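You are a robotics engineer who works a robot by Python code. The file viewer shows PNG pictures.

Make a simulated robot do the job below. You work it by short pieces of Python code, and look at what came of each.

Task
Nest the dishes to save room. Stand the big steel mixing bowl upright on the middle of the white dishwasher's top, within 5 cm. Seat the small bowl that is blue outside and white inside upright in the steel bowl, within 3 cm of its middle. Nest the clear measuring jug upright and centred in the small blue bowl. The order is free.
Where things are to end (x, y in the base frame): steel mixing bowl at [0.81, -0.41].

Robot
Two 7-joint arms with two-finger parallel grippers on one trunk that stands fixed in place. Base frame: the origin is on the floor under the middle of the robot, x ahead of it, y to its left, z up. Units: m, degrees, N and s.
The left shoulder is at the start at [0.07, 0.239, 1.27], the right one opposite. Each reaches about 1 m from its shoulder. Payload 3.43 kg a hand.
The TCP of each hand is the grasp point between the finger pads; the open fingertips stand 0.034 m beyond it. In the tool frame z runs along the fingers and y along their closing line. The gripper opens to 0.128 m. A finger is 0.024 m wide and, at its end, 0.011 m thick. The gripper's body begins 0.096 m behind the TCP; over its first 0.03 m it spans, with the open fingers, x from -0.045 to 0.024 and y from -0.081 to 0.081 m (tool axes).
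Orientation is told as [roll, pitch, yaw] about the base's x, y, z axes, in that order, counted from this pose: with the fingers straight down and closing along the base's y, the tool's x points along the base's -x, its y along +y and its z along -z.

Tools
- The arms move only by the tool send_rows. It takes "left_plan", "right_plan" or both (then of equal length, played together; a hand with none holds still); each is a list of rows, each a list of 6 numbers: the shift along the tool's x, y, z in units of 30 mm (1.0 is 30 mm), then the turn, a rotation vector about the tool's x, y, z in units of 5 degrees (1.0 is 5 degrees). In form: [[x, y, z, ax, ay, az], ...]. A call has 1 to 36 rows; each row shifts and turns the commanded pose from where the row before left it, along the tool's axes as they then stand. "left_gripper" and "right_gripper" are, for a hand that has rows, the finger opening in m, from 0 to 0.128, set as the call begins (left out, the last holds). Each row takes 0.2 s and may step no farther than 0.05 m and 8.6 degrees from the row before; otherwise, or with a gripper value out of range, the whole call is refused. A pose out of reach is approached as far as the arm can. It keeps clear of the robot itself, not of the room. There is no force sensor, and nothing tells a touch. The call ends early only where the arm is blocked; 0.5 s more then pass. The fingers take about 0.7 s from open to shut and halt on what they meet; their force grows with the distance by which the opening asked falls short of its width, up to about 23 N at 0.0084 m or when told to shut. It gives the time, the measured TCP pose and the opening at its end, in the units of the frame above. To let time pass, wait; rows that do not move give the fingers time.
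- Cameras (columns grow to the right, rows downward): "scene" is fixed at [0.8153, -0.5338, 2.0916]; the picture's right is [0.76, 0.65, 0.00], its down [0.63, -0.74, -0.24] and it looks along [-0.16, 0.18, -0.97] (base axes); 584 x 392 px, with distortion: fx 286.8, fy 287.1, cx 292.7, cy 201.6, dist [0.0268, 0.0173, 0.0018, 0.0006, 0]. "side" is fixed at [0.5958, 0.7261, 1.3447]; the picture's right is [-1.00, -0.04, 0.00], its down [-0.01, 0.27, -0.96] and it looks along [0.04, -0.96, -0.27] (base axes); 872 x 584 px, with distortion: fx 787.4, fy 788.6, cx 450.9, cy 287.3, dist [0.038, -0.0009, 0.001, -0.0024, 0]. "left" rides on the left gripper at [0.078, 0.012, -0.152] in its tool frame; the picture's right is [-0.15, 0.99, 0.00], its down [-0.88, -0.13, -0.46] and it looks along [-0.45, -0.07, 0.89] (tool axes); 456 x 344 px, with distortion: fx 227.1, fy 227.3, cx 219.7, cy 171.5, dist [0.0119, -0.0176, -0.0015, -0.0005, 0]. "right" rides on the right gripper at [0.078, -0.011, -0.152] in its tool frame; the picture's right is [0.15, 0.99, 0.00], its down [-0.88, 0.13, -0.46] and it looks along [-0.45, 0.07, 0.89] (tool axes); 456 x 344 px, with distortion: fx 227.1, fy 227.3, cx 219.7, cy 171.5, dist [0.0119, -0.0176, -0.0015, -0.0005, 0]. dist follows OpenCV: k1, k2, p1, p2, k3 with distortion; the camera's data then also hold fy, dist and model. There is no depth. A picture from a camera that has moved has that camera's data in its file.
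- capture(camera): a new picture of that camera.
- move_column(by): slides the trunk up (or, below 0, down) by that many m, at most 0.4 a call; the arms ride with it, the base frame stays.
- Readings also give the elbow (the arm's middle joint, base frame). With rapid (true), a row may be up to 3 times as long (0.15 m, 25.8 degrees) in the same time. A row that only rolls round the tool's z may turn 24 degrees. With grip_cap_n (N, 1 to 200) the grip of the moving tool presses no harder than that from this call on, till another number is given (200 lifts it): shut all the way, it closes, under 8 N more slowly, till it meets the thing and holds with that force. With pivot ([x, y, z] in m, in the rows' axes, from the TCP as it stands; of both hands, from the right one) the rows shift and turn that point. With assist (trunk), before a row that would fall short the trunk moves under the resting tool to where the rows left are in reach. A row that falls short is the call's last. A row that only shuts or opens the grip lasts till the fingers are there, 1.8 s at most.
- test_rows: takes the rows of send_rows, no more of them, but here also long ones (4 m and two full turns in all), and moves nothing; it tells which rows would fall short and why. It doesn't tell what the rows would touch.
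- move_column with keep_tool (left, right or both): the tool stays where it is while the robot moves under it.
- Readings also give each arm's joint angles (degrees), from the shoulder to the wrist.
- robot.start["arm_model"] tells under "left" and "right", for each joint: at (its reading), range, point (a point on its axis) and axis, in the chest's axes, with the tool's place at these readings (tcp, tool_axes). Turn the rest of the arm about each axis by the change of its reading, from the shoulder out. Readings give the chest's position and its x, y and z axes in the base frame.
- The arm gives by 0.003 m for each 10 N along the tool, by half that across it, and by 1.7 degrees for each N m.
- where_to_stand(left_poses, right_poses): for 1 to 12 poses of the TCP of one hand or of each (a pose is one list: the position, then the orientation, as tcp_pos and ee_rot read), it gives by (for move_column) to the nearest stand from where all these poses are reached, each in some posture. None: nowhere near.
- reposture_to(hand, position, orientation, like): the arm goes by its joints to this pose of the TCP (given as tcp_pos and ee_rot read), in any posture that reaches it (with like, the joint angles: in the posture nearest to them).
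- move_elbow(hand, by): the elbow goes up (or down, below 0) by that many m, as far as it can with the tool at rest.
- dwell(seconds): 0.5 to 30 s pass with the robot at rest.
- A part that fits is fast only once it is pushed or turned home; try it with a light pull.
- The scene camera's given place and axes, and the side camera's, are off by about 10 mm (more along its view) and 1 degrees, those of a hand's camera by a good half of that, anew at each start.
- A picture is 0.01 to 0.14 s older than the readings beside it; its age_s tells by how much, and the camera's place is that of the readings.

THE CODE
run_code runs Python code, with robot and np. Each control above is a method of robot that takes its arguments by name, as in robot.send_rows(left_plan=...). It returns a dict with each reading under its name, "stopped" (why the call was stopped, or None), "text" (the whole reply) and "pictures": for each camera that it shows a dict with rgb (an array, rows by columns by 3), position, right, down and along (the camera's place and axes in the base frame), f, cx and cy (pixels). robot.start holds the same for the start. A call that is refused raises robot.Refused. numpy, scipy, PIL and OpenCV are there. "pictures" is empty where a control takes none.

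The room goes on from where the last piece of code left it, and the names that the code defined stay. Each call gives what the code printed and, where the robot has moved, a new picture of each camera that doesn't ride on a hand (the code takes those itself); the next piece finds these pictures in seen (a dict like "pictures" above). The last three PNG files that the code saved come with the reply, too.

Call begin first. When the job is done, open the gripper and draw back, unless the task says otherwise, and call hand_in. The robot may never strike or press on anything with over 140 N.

Request:
begin()

```text
The code runs in /workdir/runs/start0.
t: 0.0
left_tcp_pos: [0.4432, -0.0029, 1.3004]
left_ee_rot: [0.0, 0.2, 0.1]
left_opening: 0.1278
left_joint angles: [108.9, 13.8, -68.1, 106.7, -63.7, 108.4, -79.1]
left_elbow: [0.4697, 0.3122, 1.4174]
right_tcp_pos: [0.463, -0.5562, 1.3203]
right_ee_rot: [0.2, 0.2, 0.1]
right_opening: 0.1278
right_joint angles: [106.5, -2.0, 63.2, 93.4, 70.2, 115.1, 80.2]
right_elbow: [0.4766, -0.2539, 1.4068]
trunk travel left (down, up): [-0.75, 0.19]
chest position: [0.0051, -0.0012, 1.2692]
chest axes: [[1.0, -0.0002, -0.0043], [0.0002, 1.0, 0.0009], [0.0043, -0.0009, 1.0]]
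at 0 s; pictures: scene, side
```

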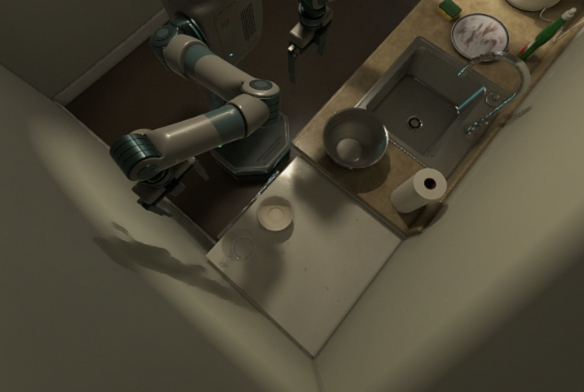

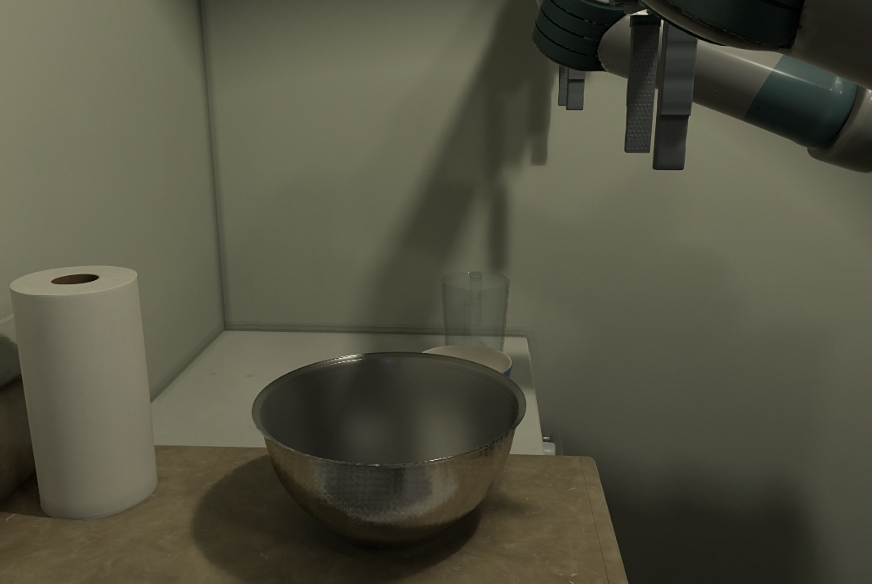

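```python
import numpy as np, cv2
from PIL import Image
print(robot.start.keys())
for k,v in robot.start.items():
    if k not in('pictures','text'): print(k,v)
for c,p in robot.start['pictures'].items():
    print(c,{k:v for k,v in p.items() if k!='rgb'})
def save(p,name,s=2,crop=None,gain=1.0):
    im=p['rgb']
    if crop: im=im[crop[1]:crop[3],crop[0]:crop[2]]
    im=np.clip(255*(im.astype(float)/255*gain)**0.8,0,255).astype(np.uint8)
    im=cv2.resize(im,None,fx=s,fy=s,interpolation=cv2.INTER_CUBIC)
    Image.fromarray(im).save(name)
rl=robot.capture(camera='left'); rr=robot.capture(camera='right')
print(rl['text'])
print({k:v for k,v in rl['pictures']['left'].items() if k!='rgb'})
save(rl['pictures']['left'],'l.png');save(rr['pictures']['right'],'r.png')
save(robot.start['pictures']['scene'],'s.png',4,(170,80,470,380),1.3)
```

```text
dict_keys(['stopped', 'text', 't', 'left_tcp_pos', 'left_ee_rot', 'left_opening', 'left_joint angles', 'left_elbow', 'right_tcp_pos', 'right_ee_rot', 'right_opening', 'right_joint angles', 'right_elbow', 'trunk travel left (down, up)', 'chest position', 'chest axes', 'pictures', 'arm_model'])
stopped None
t 0.0
left_tcp_pos [0.4432, -0.0029, 1.3004]
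left_ee_rot [0.0, 0.2, 0.1]
left_opening 0.1278
left_joint angles [108.9, 13.8, -68.1, 106.7, -63.7, 108.4, -79.1]
left_elbow [0.4697, 0.3122, 1.4174]
right_tcp_pos [0.463, -0.5562, 1.3203]
right_ee_rot [0.2, 0.2, 0.1]
right_opening 0.1278
right_joint angles [106.5, -2.0, 63.2, 93.4, 70.2, 115.1, 80.2]
right_elbow [0.4766, -0.2539, 1.4068]
trunk travel left (down, up) [-0.75, 0.19]
chest position [0.0051, -0.0012, 1.2692]
chest axes [[1.0, -0.0002, -0.0043], [0.0002, 1.0, 0.0009], [0.0043, -0.0009, 1.0]]
arm_model {'left': {'at': [108.89, 13.84, -68.14, 106.68, -63.7, 108.38, -79.09], 'range': [[-66.0, 170.0], [-23.0, 147.0], [-147.0, 147.0], [2.0, 144.0], [-164.0, 164.0], [-115.0, 115.0], [-172.0, 172.0]], 'point': [[0.0646, 0.1644, 0.0005], [0.0646, 0.2405, 0.0004], [0.1825, 0.2713, 0.0413], [0.4604, 0.3137, 0.1506], [0.4706, 0.2124, 0.1985], [0.4296, -0.0008, 0.2709], [0.4299, -0.001, 0.2159]], 'axis': [[0.0, -1.0, 0.0009], [-0.3278, 0.0008, 0.9448], [-0.9173, -0.2394, -0.318], [0.3883, -0.3622, -0.8474], [0.1794, 0.9316, -0.316], [0.9824, -0.1867, 0.0071], [-0.0069, 0.0021, 1.0]], 'slides': [False, False, False, False, False, False, False], 'tcp': [0.4312, -0.0013, 0.0349], 'tool_axes': [[-1.0, -0.0025, -0.0069], [-0.0025, 1.0, -0.0022], [0.0069, -0.0021, -1.0]]}, 'right': {'at': [106.5, -1.96, 63.19, 93.37, 70.23, 115.1, 80.25], 'range': [[-66.0, 170.0], [-23.0, 147.0], [-147.0, 147.0], [2.0, 144.0], [-164.0, 164.0], [-115.0, 115.0], [-172.0, 172.0]], 'point': [[0.0646, -0.1622, 0.0008], [0.0646, -0.2383, 0.0008], [0.1876, -0.2339, 0.0379], [0.4713, -0.2527, 0.1386], [0.4854, -0.3493, 0.1945], [0.4495, -0.5535, 0.2915], [0.4499, -0.5536, 0.2365]], 'axis': [[0.0, -1.0, 0.0009], [0.2881, -0.0008, -0.9576], [0.957, 0.0345, 0.2879], [0.272, -0.4515, -0.8498], [-0.1568,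 -0.8921, 0.4238], [0.9855, -0.1696, 0.0075], [0.0075, -0.0008, -1.0]], 'slides': [False, False, False, False, False, False, False], 'tcp': [0.4513, -0.5537, 0.0555], 'tool_axes': [[-1.0, 0.0003, -0.0075], [0.0003, 1.0, -0.0008], [0.0075, -0.0008, -1.0]]}}
scene {'position': array([ 0.8153, -0.5338,  2.0916]), 'right': array([0.7593, 0.6508, 0.    ]), 'down': array([ 0.6315, -0.7368, -0.2417]), 'along': array([-0.1573,  0.1836, -0.9703]), 'f': 286.8, 'cx': 292.7, 'cy': 201.6, 'fy': 287.1, 'dist': array([0.0268, 0.0173, 0.0018, 0.0006, 0.    ]), 'model': 'radial', 'age_s': 0.12}
right {'position': array([ 0.3854, -0.5673,  1.4732]), 'right': array([-0.1456,  0.9893,  0.0013]), 'down': array([0.8813, 0.1292, 0.4545]), 'along': array([ 0.4495,  0.0673, -0.8907]), 'f': 227.1, 'cx': 219.7, 'cy': 171.5, 'fy': 227.3, 'dist': array([ 0.0119, -0.0176, -0.0015, -0.0005,  0.    ]), 'model': 'radial', 'age_s': 0.128}
left {'position': array([0.3645, 0.0097, 1.4529]), 'right': array([ 1.451e-01,  9.895e-01, -5.000e-04]), 'down': array([ 0.8806, -0.1289,  0.456 ]), 'along': array([ 0.4511, -0.0666, -0.8899]), 'f': 227.1, 'cx': 219.7, 'cy': 171.5, 'fy': 227.3, 'dist': array([ 0.0119, -0.0176, -0.0015, -0.0005,  0.    ]), 'model': 'radial', 'age_s': 0.098}
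side {'position': array([0.5958, 0.7261, 1.3447]), 'right': array([-0.9992, -0.0412,  0.    ]), 'down': array([-0.0112,  0.2727, -0.962 ]), 'along': array([ 0.0396, -0.9612, -0.2729]), 'f': 787.4, 'cx': 450.9, 'cy': 287.3, 'fy': 788.6, 'dist': array([ 0.038 , -0.0009,  0.001 , -0.0024,  0.    ]), 'model': 'radial', 'age_s': 0.115}
taken
{'position': array([0.3645, 0.0097, 1.4529]), 'right': array([ 1.451e-01,  9.895e-01, -5.000e-04]), 'down': array([ 0.8806, -0.1289,  0.456 ]), 'along': array([ 0.4511, -0.0666, -0.8899]), 'f': 227.1, 'cx': 219.7, 'cy': 171.5, 'fy': 227.3, 'dist': array([ 0.0119, -0.0176, -0.0015, -0.0005,  0.    ]), 'model': 'radial', 'age_s': 0.098}
at 0 s; pictures: l.png, r.png, s.png
```

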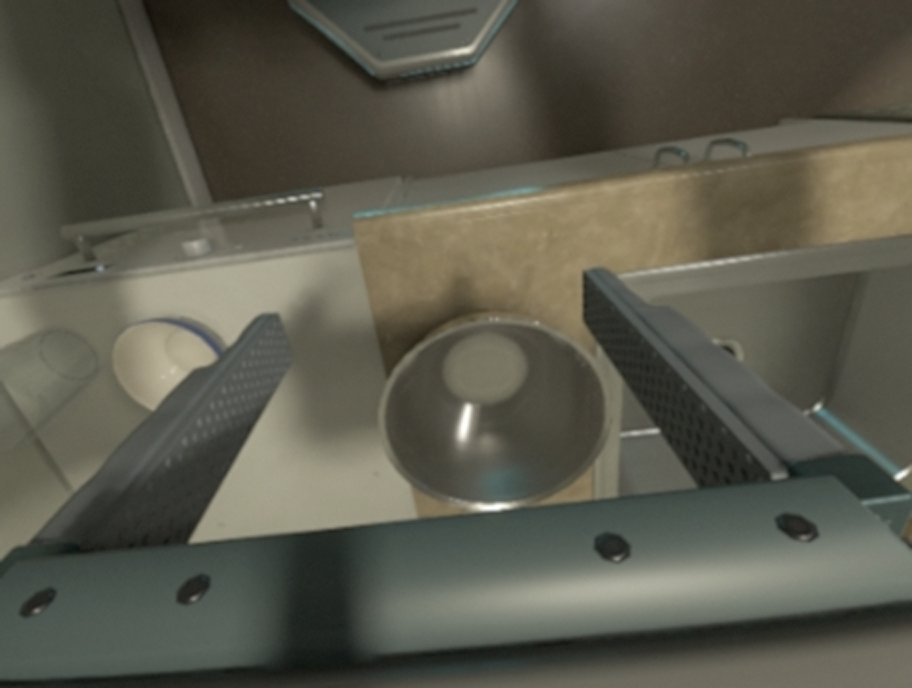

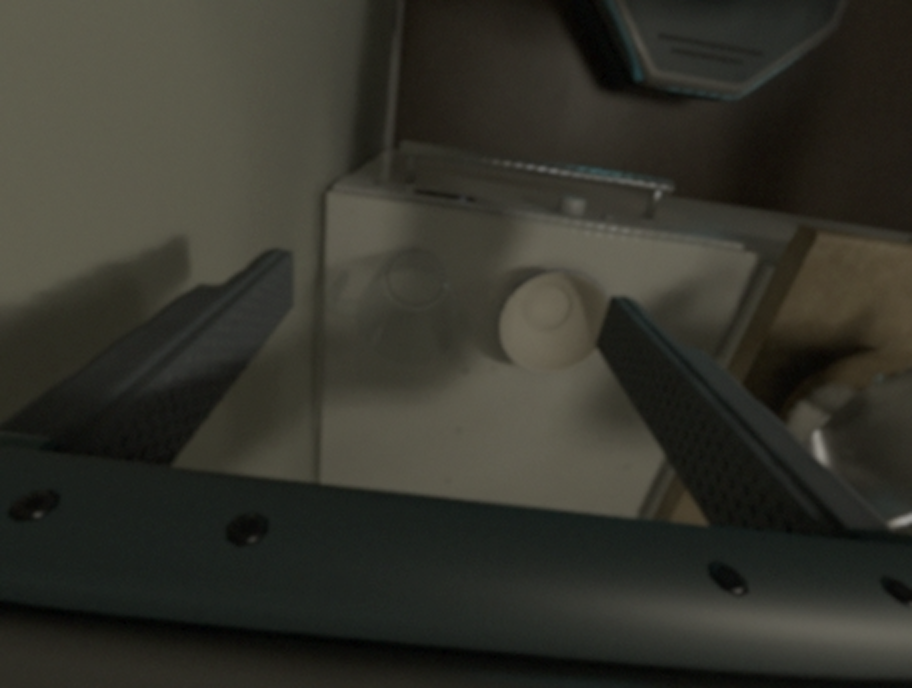

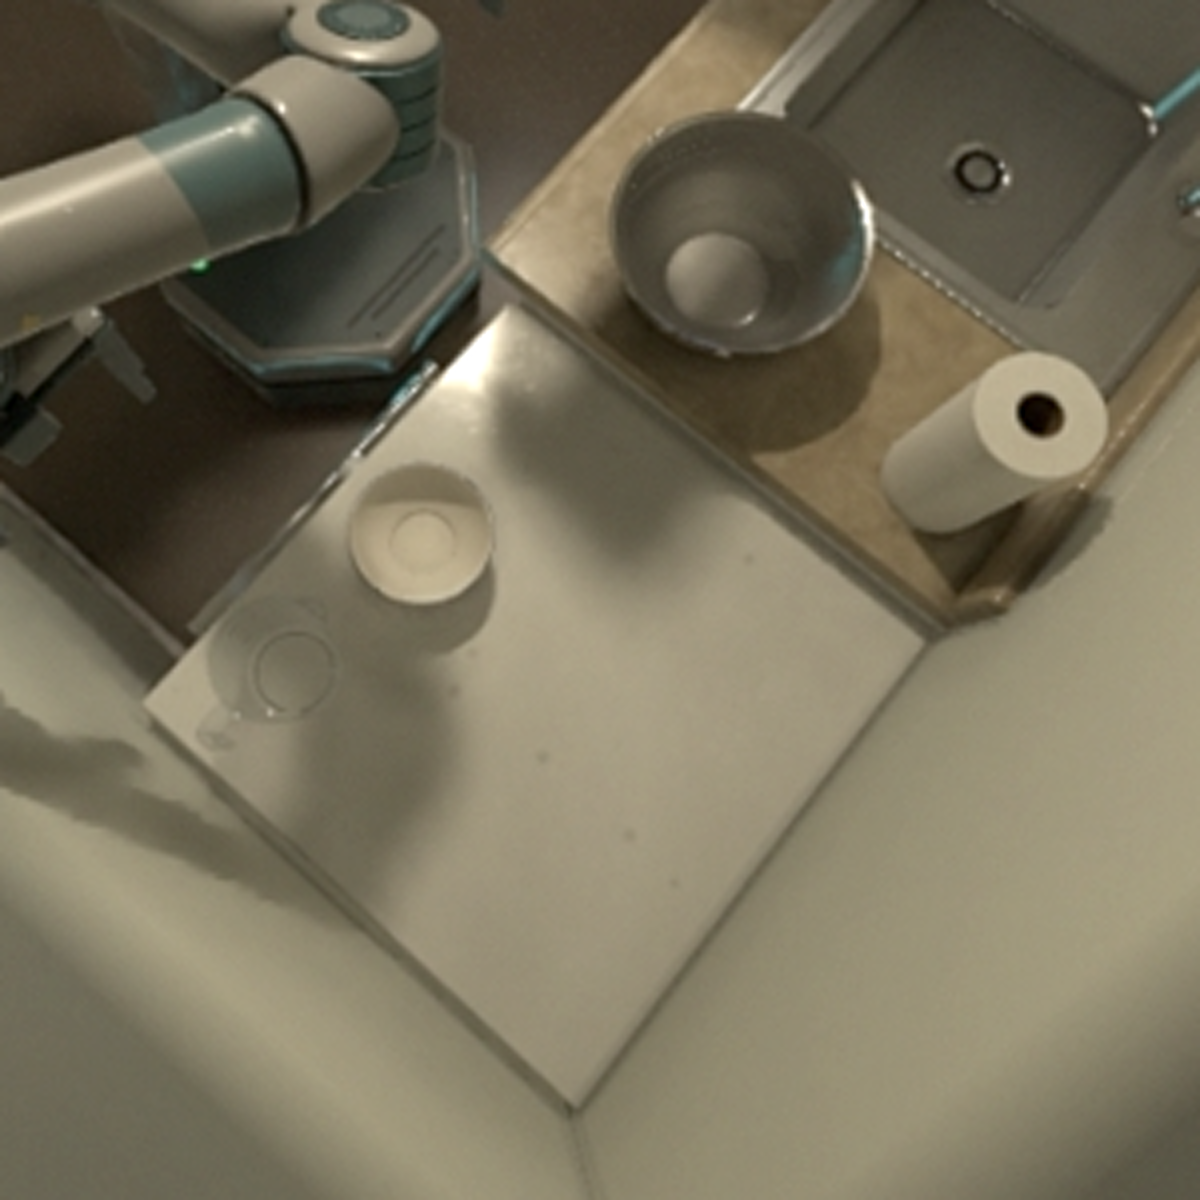

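```python
from scipy.spatial.transform import Rotation as Rot
from scipy.optimize import least_squares
def K(p): return np.array([[p['f'],0,p['cx']],[0,p['fy'],p['cy']],[0,0,1.]])
def RC(p): 
    R=np.array([p['right'],p['down'],p['along']],float)
    u,s,vt=np.linalg.svd(R); return u@vt
def ray(p,uv):
    n=cv2.undistortPoints(np.array(uv,float).reshape(-1,1,2),K(p),np.array(p['dist'],float)).reshape(-1,2)
    d=np.c_[n,np.ones(len(n))]@RC(p)
    d/=np.linalg.norm(d,axis=1)[:,None]
    return d if len(d)>1 else d[0]
def proj(p,X):
    X=np.array(X,float).reshape(-1,3)
    c=(X-p['position'])@RC(p).T
    uv,_=cv2.projectPoints(c,np.zeros(3),np.zeros(3),K(p),np.array(p['dist'],float))
    uv=uv.reshape(-1,2); return uv if len(uv)>1 else uv[0]
def onz(p,uv,z):
    d=np.atleast_2d(ray(p,uv)); t=(z-p['position'][2])/d[:,2]
    X=p['position']+d*t[:,None]; return X if len(X)>1 else X[0]
def tri(obs):
    A=np.zeros((3,3));b=np.zeros(3)
    for p,uv in obs:
        d=ray(p,uv);M=np.eye(3)-np.outer(d,d);A+=M;b+=M@p['position']
    X=np.linalg.solve(A,b)
    return X.round(4),[np.round(proj(p,X)-uv,1) for p,uv in obs]
S0=robot.start['pictures']['scene'];D0=robot.start['pictures']['side'];L0=rl['pictures']['left'];R0=rr['pictures']['right']
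def sc(u,v): return (170+(u+.5)/4-.5,80+(v+.5)/4-.5)
def h(u,v): return ((u+.5)/2-.5,(v+.5)/2-.5)
print('dw front right',tri([(S0,sc(146,706)),(D0,(526,337)),(R0,h(327,193))]))
print('dw back right',tri([(S0,sc(575,1108)),(D0,(224,331))]))
print('dw front left',tri([(S0,sc(510,305)),(R0,h(757,253))]))
print('counter corner',tri([(S0,sc(490,250)),(D0,(594,457)),(R0,h(815,230)),(L0,h(356,218))]))
print('steel bottom',tri([(S0,sc(716,281)),(L0,h(485,368))]))
print('small bottom',tri([(S0,sc(422,541)),(R0,h(546,304))]))
print('jug bottom',tri([(S0,sc(294,672)),(R0,h(416,279)),(L0,h(68,353))]))
save(D0,'d.png',3,(230,240,570,560),1.4)
save(R0,'r.png',5,(150,100,330,220),2.0)
save(L0,'l.png',5,(0,130,160,240),1.2)
```

```text
dw front right (array([ 0.5011, -0.7099,  0.8428]), [array([3.9, 0.2]), array([ 4.9, -1.6]), array([-3.4, -1.4])])
dw back right (array([ 1.0895, -0.7174,  0.8407]), [array([2. , 1.1]), array([4.6, 0.3])])
dw front left (array([ 0.4924, -0.1264,  0.8786]), [array([-0. , -0.7]), array([-1.4,  0.5])])
counter corner (array([ 0.4543, -0.1012,  0.9157]), [array([2.2, 0.5]), array([ 9.5, -5.1]), array([-4.7,  2.7]), array([ 0.2, -3. ])])
steel bottom (array([0.6646, 0.0204, 0.9412]), [array([ 1. , -0.4]), array([-1.6, -0.9])])
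small bottom (array([ 0.5994, -0.3937,  0.8911]), [array([ 0.5, -1.4]), array([-2.3,  0.3])])
jug bottom (array([ 0.5941, -0.5779,  0.8701]), [array([ 3. , -1.4]), array([-3.1, -0.8]), array([-2.3, -0.8])])
at 0 s; pictures: d.png, r.png, l.png
```

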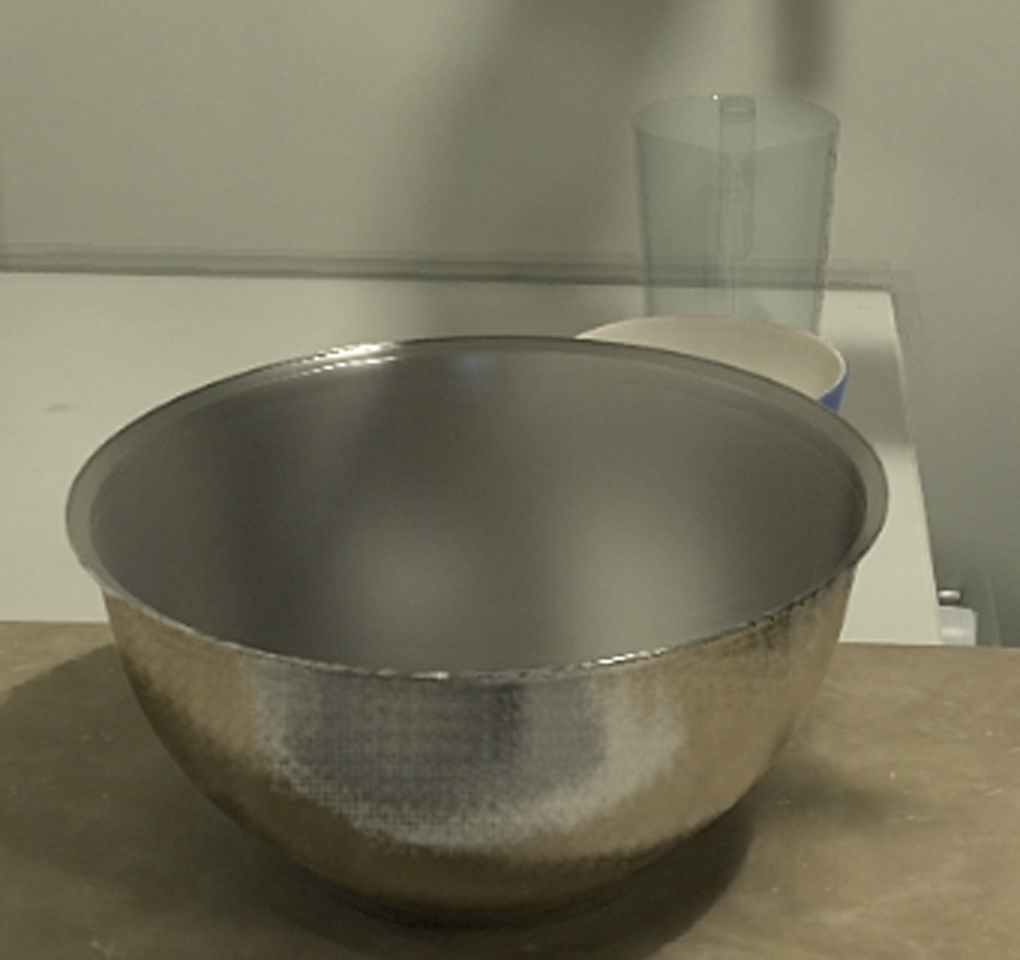

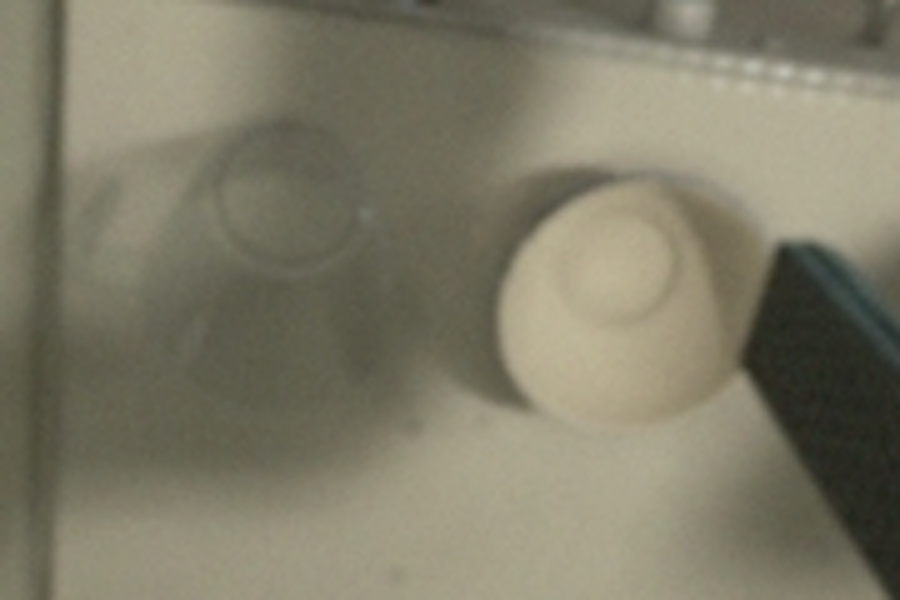

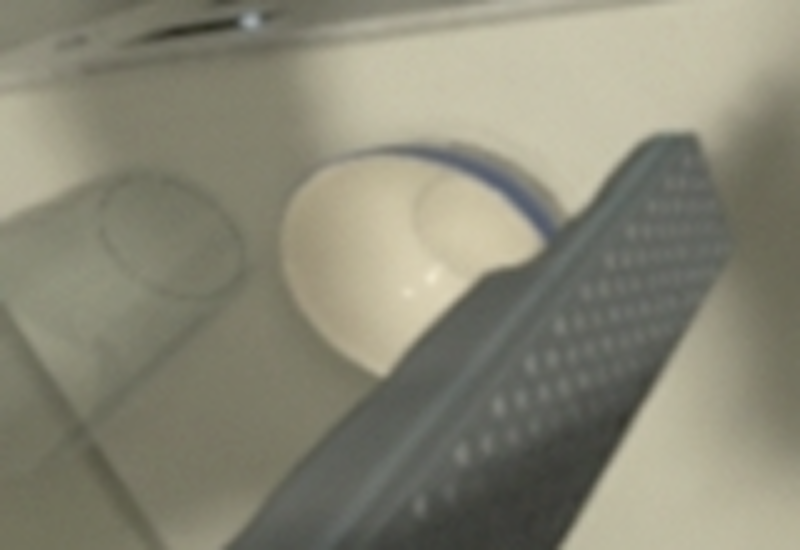

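```python
def fitcirc(obs,x0):
    def f(x):
        r=[]
        for p,pts in obs:
            th=np.linspace(0,2*np.pi,1500)
            C=proj(p,np.c_[x[0]+x[3]*np.cos(th),x[1]+x[3]*np.sin(th),np.full(len(th),x[2])])
            for q in pts:
                d=np.linalg.norm(C-q,axis=1);i=d.argmin()
                t=C[(i+1)%1499]-C[i-1 if i>0 else 1498];t/=np.linalg.norm(t)
                e=q-C[i];r.append(e[0]*t[1]-e[1]*t[0])
        return np.array(r)
    s=least_squares(f,x0,diff_step=1e-4);return s.x.round(4),s.fun.round(1)
def cr(x0,y0,s): return lambda u,v:(x0+(u+.5)/s-.5,y0+(v+.5)/s-.5)
d=cr(230,240,3);r=cr(150,100,5);l=cr(0,130,5)
stS=[sc(*q) for q in [(609,225),(735,109),(874,240),(745,357),(650,140),(835,145),(835,322),(650,320)]]
stD=[d(*q) for q in [(66,515),(480,336),(888,495),(450,680),(200,390),(750,377),(200,638),(750,622)]]
stL=[h(*q) for q in [(378,418),(495,314),(617,410),(497,510),(420,340),(580,345),(415,482),(580,480)]]
print(fitcirc([(S0,stS),(D0,stD),(L0,stL)],[.66,.02,1.03,.12]))
print(fitcirc([(D0,stD),(L0,stL)],[.66,.02,1.03,.12]))
print(fitcirc([(S0,stS),(D0,stD)],[.66,.02,1.03,.12]))
smS=[sc(*q) for q in [(349,535),(420,462),(495,535),(423,606)]]
smD=[d(*q) for q in [(580,337),(700,316),(800,330),(848,370),(820,400)]]
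smR=[r(*q) for q in [(498,320),(640,178),(620,433),(540,215),(720,395),(530,400)]]
smL=[l(*q) for q in [(280,245),(380,152),(310,178),(320,335),(380,378),(480,180),(545,240)]]
print(fitcirc([(S0,smS),(D0,smD),(L0,smL),(R0,smR)],[.6,-.39,.93,.07]))
print(fitcirc([(L0,smL),(R0,smR)],[.6,-.39,.93,.07]))
print(fitcirc([(S0,smS),(D0,smD)],[.6,-.39,.93,.07]))
jS=[sc(*q) for q in [(206,660),(270,594),(340,660),(275,722)]]
jD=[d(*q) for q in [(633,122),(690,97),(840,122),(790,98),(680,143),(800,143)]]
print(fitcirc([(S0,jS),(D0,jD)],[.59,-.58,1.0,.06]))
print(robot.where_to_stand(left_poses=[[0.66,0.14,1.0,0,0,0],[0.81,-0.29,0.95,0,0,0],[0.81,-0.29,1.1,0,0,0]]))
print(robot.where_to_stand(right_poses=[[0.66,-0.1,1.0,0,0,0],[0.81,-0.53,0.95,0,0,0],[0.81,-0.53,1.1,0,0,0]]))
print(robot.where_to_stand(right_poses=[[0.54,0.02,1.0,0,0,90],[0.69,-0.41,0.95,0,0,90],[0.69,-0.41,1.1,0,0,90]]))
print(robot.where_to_stand(right_poses=[[0.81,-0.41,1.0,0,0,0],[0.81,-0.41,1.2,0,0,0]]))
```

```text
(array([0.6814, 0.029 , 1.0354, 0.1302]), array([-4.6, -4.7,  3.4,  2.2, -5.8, -1.8,  5.1, -1.5,  0. ,  0.7,  2. ,
       -1.4,  0.6,  3.3,  0.5,  1.1, -2.2, -0.1, -1.3, -3.1, -1. ,  3. ,
       -1.3, -2.9]))
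(array([0.6833, 0.0272, 1.0341, 0.1302]), array([ 1.5,  0.3, -0.1, -1.1,  0.7,  2.4,  1.4,  0.6, -1.6, -0.7, -2.2,
       -2.9, -1.1,  1.9, -0.7, -3.2]))
(array([0.6804, 0.0324, 1.0362, 0.1289]), array([-5.2, -4.2,  3.6,  0.9, -5.7, -1.2,  4.4, -2.6, -1.4, -0.1,  2. ,
       -1. , -0.5,  2.7,  0.4,  1.6]))
(array([ 0.6179, -0.3918,  0.9173,  0.0725]), array([-4.7, -3.2,  2.9,  0.6,  0.7,  3.7,  4.4,  0.8, -2.7, -3.5,  1.6,
       -0.6, -4.9, -4.9,  3. ,  2.8,  4.8, -1.2, -1.1,  1.2, -3.6,  2.2]))
(array([ 0.6106, -0.3871,  0.9383,  0.0711]), array([ 0.7,  0.8,  1.7, -1.2, -1.9,  0.3, -0.7,  1.1, -1.7,  0.6, -1.8,
        0.2,  1. ]))
(array([ 0.6179, -0.3951,  0.9115,  0.0723]), array([-4.5, -4.1,  2.2,  1.4, -1.7,  1. ,  1.6,  1.9, -0.1]))
(array([ 0.6023, -0.5859,  0.988 ,  0.0619]), array([-4.1, -2.8,  2.9,  2.8, -2.2,  1. ,  3.4,  1.6, -0.9,  0.2]))
{'stopped': None, 'text': 'by: None', 'by': None, 'pictures': {}}
{'stopped': None, 'text': 'by: None', 'by': None, 'pictures': {}}
{'stopped': None, 'text': 'by: 0.0', 'by': 0.0, 'pictures': {}}
{'stopped': None, 'text': 'by: None', 'by': None, 'pictures': {}}
at 0 s; pictures: scene, side
```

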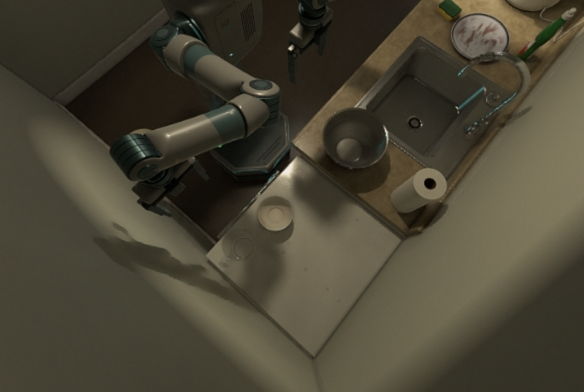

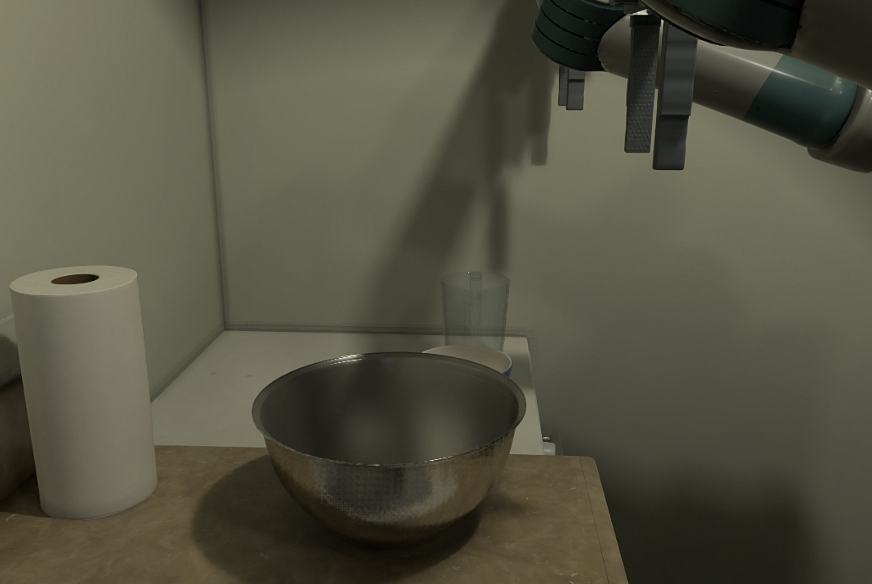

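```python
D_=np.diag([-1.,1,-1])
def Rt(rpy): return Rot.from_euler('xyz',rpy,degrees=True).as_matrix()@D_
def rpy(R): return Rot.from_matrix(R@D_).as_euler('xyz',degrees=True)
st=dict(robot.start)
cmd={s:(np.array(st[s+'_tcp_pos']),Rt(st[s+'_ee_rot'])) for s in('left','right')}
def meas(s): return np.array(st[s+'_tcp_pos']),Rt(st[s+'_ee_rot'])
def sync(s): cmd[s]=meas(s)
def path(p0,R0_,p1,R1,v=0.03,w=6,ease=True):
    rv=Rot.from_matrix(R0_.T@R1).as_rotvec()
    n=max(1,int(np.ceil(max(np.linalg.norm(p1-p0)/v,np.degrees(np.linalg.norm(rv))/w))))
    if ease and n>=2:
        wts=np.r_[0.35,0.7,np.ones(max(0,n-2)),0.7,0.35]
    else: wts=np.ones(n)
    s=np.cumsum(wts)/wts.sum()
    return [(p0+(p1-p0)*t,R0_@Rot.from_rotvec(rv*t).as_matrix()) for t in s]
def torows(p,R,poses):
    rows=[]
    for q,Q in poses:
        rows.append([float(x) for x in np.r_[R.T@(q-p)/0.03,np.degrees(Rot.from_matrix(R.T@Q).as_rotvec())/5]]);p,R=q,Q
    return rows
def mk(s,wps,v,w):
    p,R=cmd[s];poses=[]
    for q,Q in wps:
        q=np.array(q,float);Q=R if Q is None else (np.array(Q) if np.ndim(Q)==2 else Rt(Q))
        poses+=path(p,R,q,Q,v,w);p,R=q,Q
    return poses
def show(s):
    print(s,'t',st.get('t'),st[s+'_tcp_pos'],st[s+'_ee_rot'],'open',st[s+'_opening'],'q',st[s+'_joint angles'],'elbow',st[s+'_elbow'],'chest z',st['chest position'][2])
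def upd(r):
    st.update({k:v for k,v in r.items() if k!='pictures'})
def go(s,wps,v=0.03,w=6,grip=None,**kw):
    poses=mk(s,wps,v,w)
    for i in range(0,len(poses),36):
        ch=poses[i:i+36]
        a={s+'_plan':torows(*cmd[s],ch)}
        if grip is not None:a[s+'_gripper']=grip
        r=robot.send_rows(**a,**kw);upd(r);cmd[s]=ch[-1]
        e=np.linalg.norm(meas(s)[0]-cmd[s][0])
        if r['stopped'] or e>0.01:
            print('STOP',r['stopped'],e,r['text']);show(s);sync(s);return False
    show(s);return True
def test(s,wps,v=0.045,w=8):
    poses=mk(s,wps,v,w)
    if len(poses)>36:
        p,R=cmd[s];poses=[]
        for q,Q in wps:
            q=np.array(q,float);Q=R if Q is None else (np.array(Q) if np.ndim(Q)==2 else Rt(Q));poses.append((q,Q));R=Q
    r=robot.test_rows(**{s+'_plan':torows(*cmd[s],poses)});print(r['text']);return r
def grip(s,wd,n=4,**kw):
    r=robot.send_rows(**{s+'_plan':[[0]*6]*n,s+'_gripper':wd},**kw);upd(r);show(s)
shots=[]
def cap(c):
    p=robot.capture(camera=c)['pictures'][c];p=dict(p);p['cam']=c
    if c in('left','right'):p['tool']=meas(c)
    shots.append(p);return p
for p,c in((S0,'scene'),(D0,'side'),(L0,'left'),(R0,'right')):
    p['cam']=c
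    if c in('left','right'):p['tool']=meas(c)
test('left',[([0.42,0.35,1.30],[0,0,0])])
test('right',[([0.60,-0.48,1.20],[0,0,0])])
test('right',[([0.60,-0.48,1.20],[0,0,0]),([0.60,-0.40,1.20],[0,0,80])])
test('right',[([0.60,-0.48,1.20],[0,0,0]),([0.60,-0.40,1.20],[0,0,-80])])
```

```text
every row is in reach
every row is in reach
every row is in reach
right hand would fall short: row 17, 18, 19 (row 17: the arm would meet the other arm; short by 0.007 m and 7.0 degrees; another posture of the arm reaches the last pose; with assist the robot looks for a place from which the rows are in reach)
at 0 s; pictures: scene, side
```

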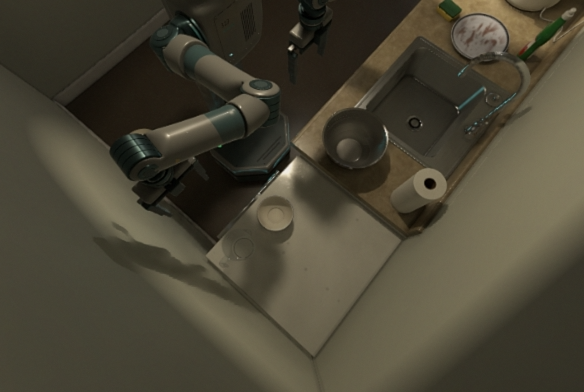

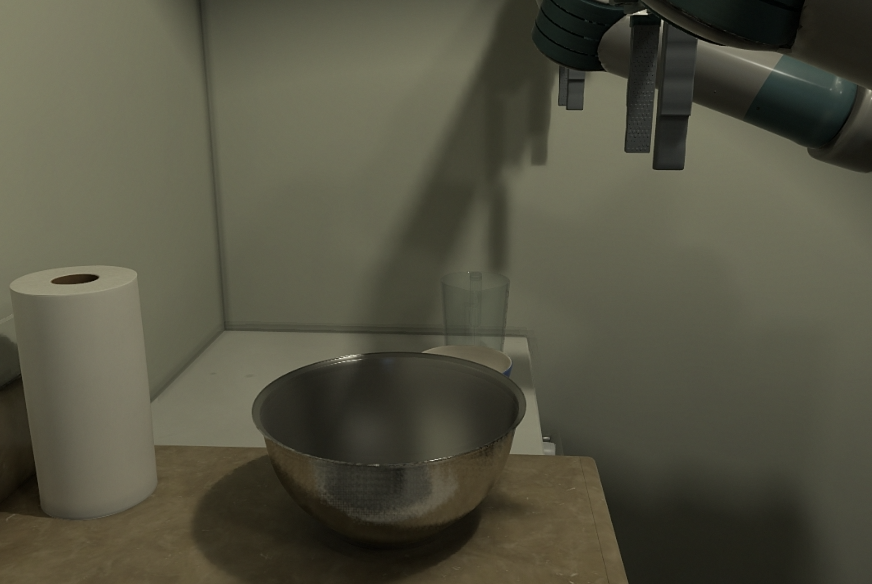

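```python
go('left',[([0.62,0.03,1.22],[0,0,0])]);L1=cap('left')
go('left',[([0.42,0.38,1.30],[0,0,0])])
go('right',[([0.56,-0.50,1.13],[0,0,0])]);R1=cap('right')
save(L1,'l.png',2);save(R1,'r.png',3,None,2.0)
```

```text
left t 3.0 [0.6182, 0.0304, 1.2208] [0.0, -0.1, 0.2] open 0.1278 q [106.1, 16.9, -85.1, 85.5, -75.5, 100.4, -109.3] elbow [0.4729, 0.3342, 1.3882] chest z 1.2717
left t 7.7 [0.4176, 0.3816, 1.3017] [-0.1, -0.1, 0.2] open 0.1278 q [127.7, 67.1, -89.5, 118.2, -58.9, 112.8, -122.4] elbow [0.2247, 0.6202, 1.3907] chest z 1.2708
right t 10.9 [0.5594, -0.4984, 1.1319] [0.1, 0.2, 0.1] open 0.1278 q [99.8, -13.6, 87.4, 97.0, 80.0, 93.7, 96.1] elbow [0.4889, -0.1733, 1.34] chest z 1.268
at 11 s; pictures: scene, side, l.png, r.png
```

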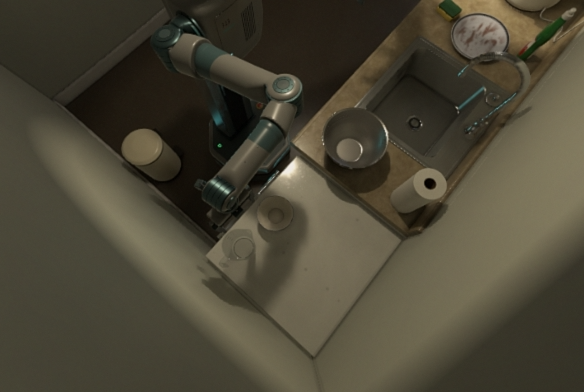

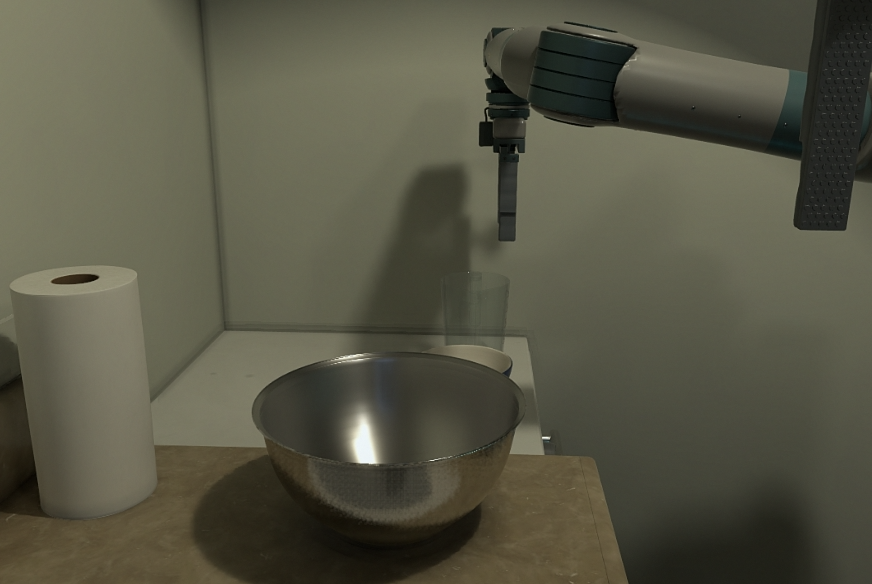

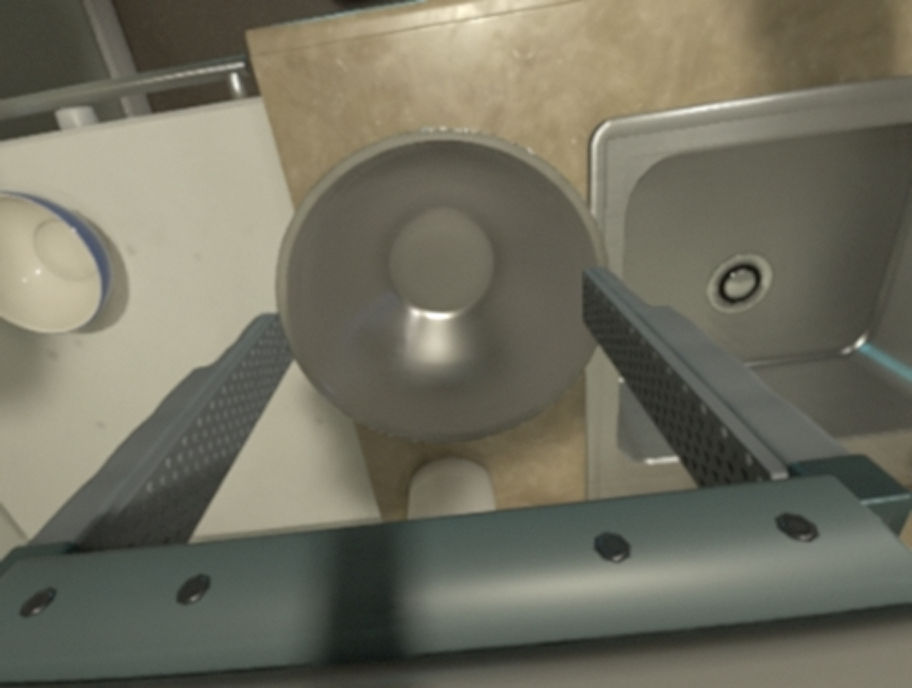

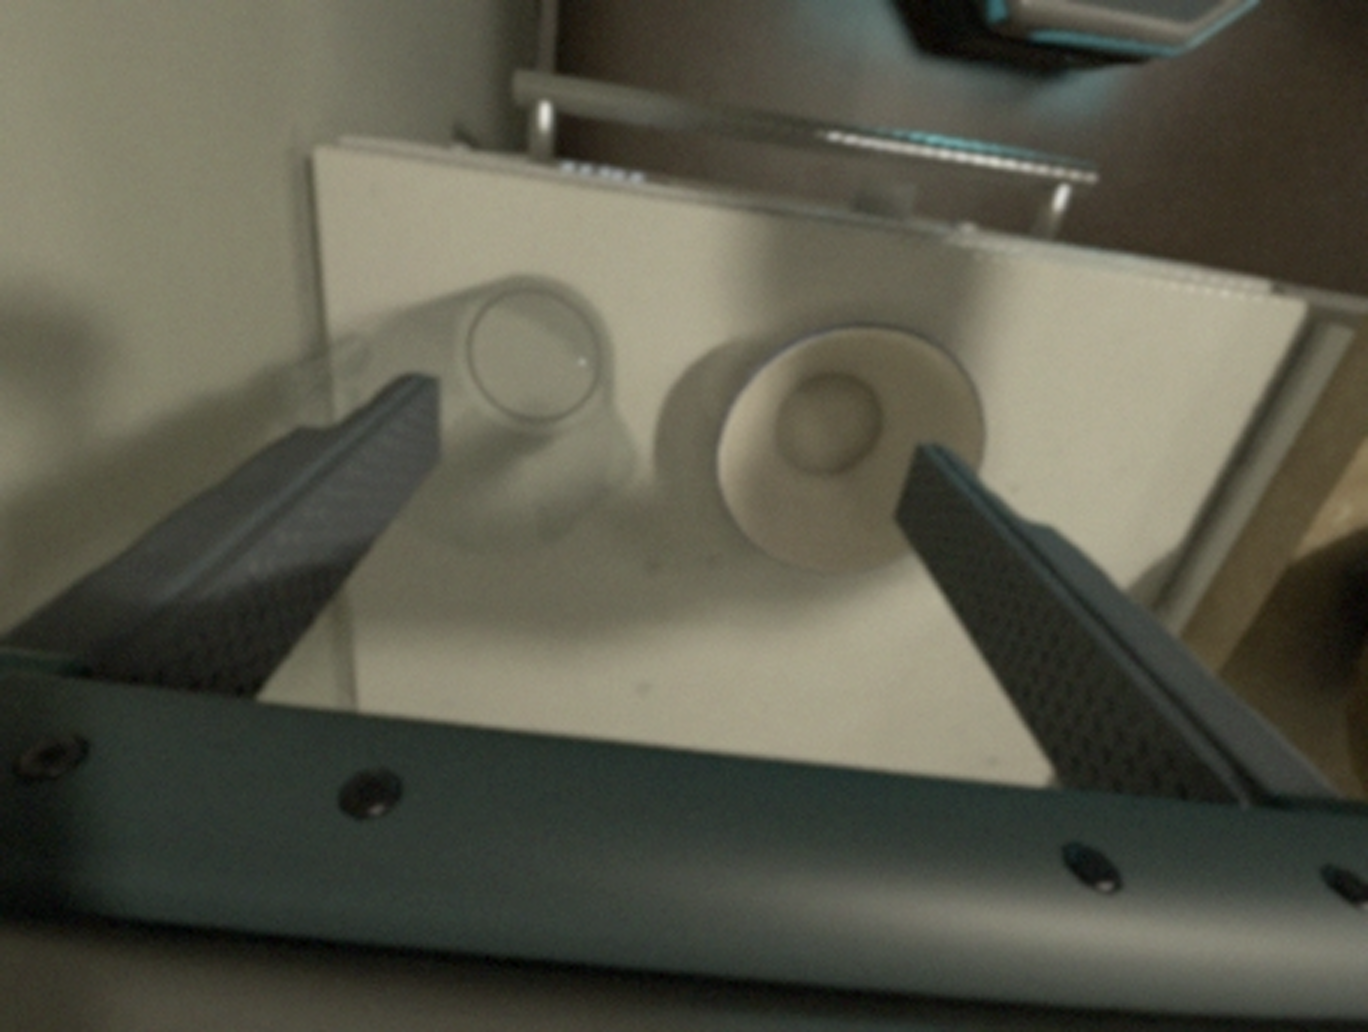

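```python
go('right',[([0.58,-0.45,1.15],[0,0,0]),([0.58,-0.48,1.15],[0,0,80])]);R2=cap('right')
S2=cap('scene');D2=cap('side')
go('right',[([0.60,-0.25,1.18],[0,0,90])]);R3=cap('right')
go('right',[([0.57,-0.03,1.18],[-15,0,100])]);R4=cap('right')
save(R2,'a.png',3,None,2.0);save(R3,'b.png',3,None,2.0);save(R4,'c.png',3,None,2.0)
```

```text
right t 15.3 [0.5788, -0.4804, 1.1512] [0.1, 0.2, 79.9] open 0.1278 q [104.1, -15.5, 91.2, 94.5, 76.2, 91.4, 21.1] elbow [0.4802, -0.1537, 1.373] chest z 1.2703
STOP None 0.07700629844369873 t: 18.8
left_tcp_pos: [0.4167, 0.3809, 1.3008]
left_ee_rot: [0.0, -0.1, 0.1]
left_opening: 0.1278
left_joint angles: [127.8, 66.9, -89.4, 118.1, -58.8, 112.9, -122.2]
left_elbow: [0.2271, 0.6204, 1.3914]
right_tcp_pos: [0.5924, -0.3261, 1.171]
right_ee_rot: [0.1, 0.2, 86.3]
right_opening: 0.1278
right_joint angles: [140.2, -15.7, 146.7, 100.6, 38.9, 56.5, 50.7]
right_elbow: [0.3563, -0.1414, 1.5726]
right hand out of reach, approached as far as the arm can: row 7 (row 7: the arm would meet the robot's body; short by 0.018 m and 1.0 degrees)
right joints allow a turn about the tool's z of: [0.0, -220.0]
trunk travel left (down, up): [-0.75, 0.19]
chest position: [0.005, 0.0004, 1.2702]
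chest axes: [[1.0, -0.0001, -0.0035], [0.0001, 1.0, -0.001], [0.0035, 0.001, 1.0]]
right t 18.8 [0.5924, -0.3261, 1.171] [0.1, 0.2, 86.3] open 0.1278 q [140.2, -15.7, 146.7, 100.6, 38.9, 56.5, 50.7] elbow [0.3563, -0.1414, 1.5726] chest z 1.2702
STOP None 0.29697752440210023 t: 19.1
left_tcp_pos: [0.4161, 0.3819, 1.2999]
left_ee_rot: [-0.1, -0.1, 0.2]
left_opening: 0.1278
left_joint angles: [127.8, 67.0, -89.4, 118.1, -58.8, 112.9, -122.3]
left_elbow: [0.2271, 0.6204, 1.3914]
right_tcp_pos: [0.5926, -0.326, 1.1717]
right_ee_rot: [0.1, 0.2, 86.3]
right_opening: 0.1278
right_joint angles: [140.2, -15.7, 146.7, 100.6, 38.9, 56.5, 50.7]
right_elbow: [0.3563, -0.1414, 1.5726]
right hand out of reach, approached as far as the arm can: row 1 (row 1: the arm would meet the robot's body; short by 0.01 m and 1.0 degrees)
right joints allow a turn about the tool's z of: [0.0, -220.0]
trunk travel left (down, up): [-0.75, 0.19]
chest position: [0.0043, 0.0025, 1.2692]
chest axes: [[1.0, 0.0, -0.0034], [0.0, 1.0, -0.0017], [0.0034, 0.0017, 1.0]]
right t 19.1 [0.5926, -0.326, 1.1717] [0.1, 0.2, 86.3] open 0.1278 q [140.2, -15.7, 146.7, 100.6, 38.9, 56.5, 50.7] elbow [0.3563, -0.1414, 1.5726] chest z 1.2692
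at 19 s; pictures: scene, side, a.png, b.png, c.png
```

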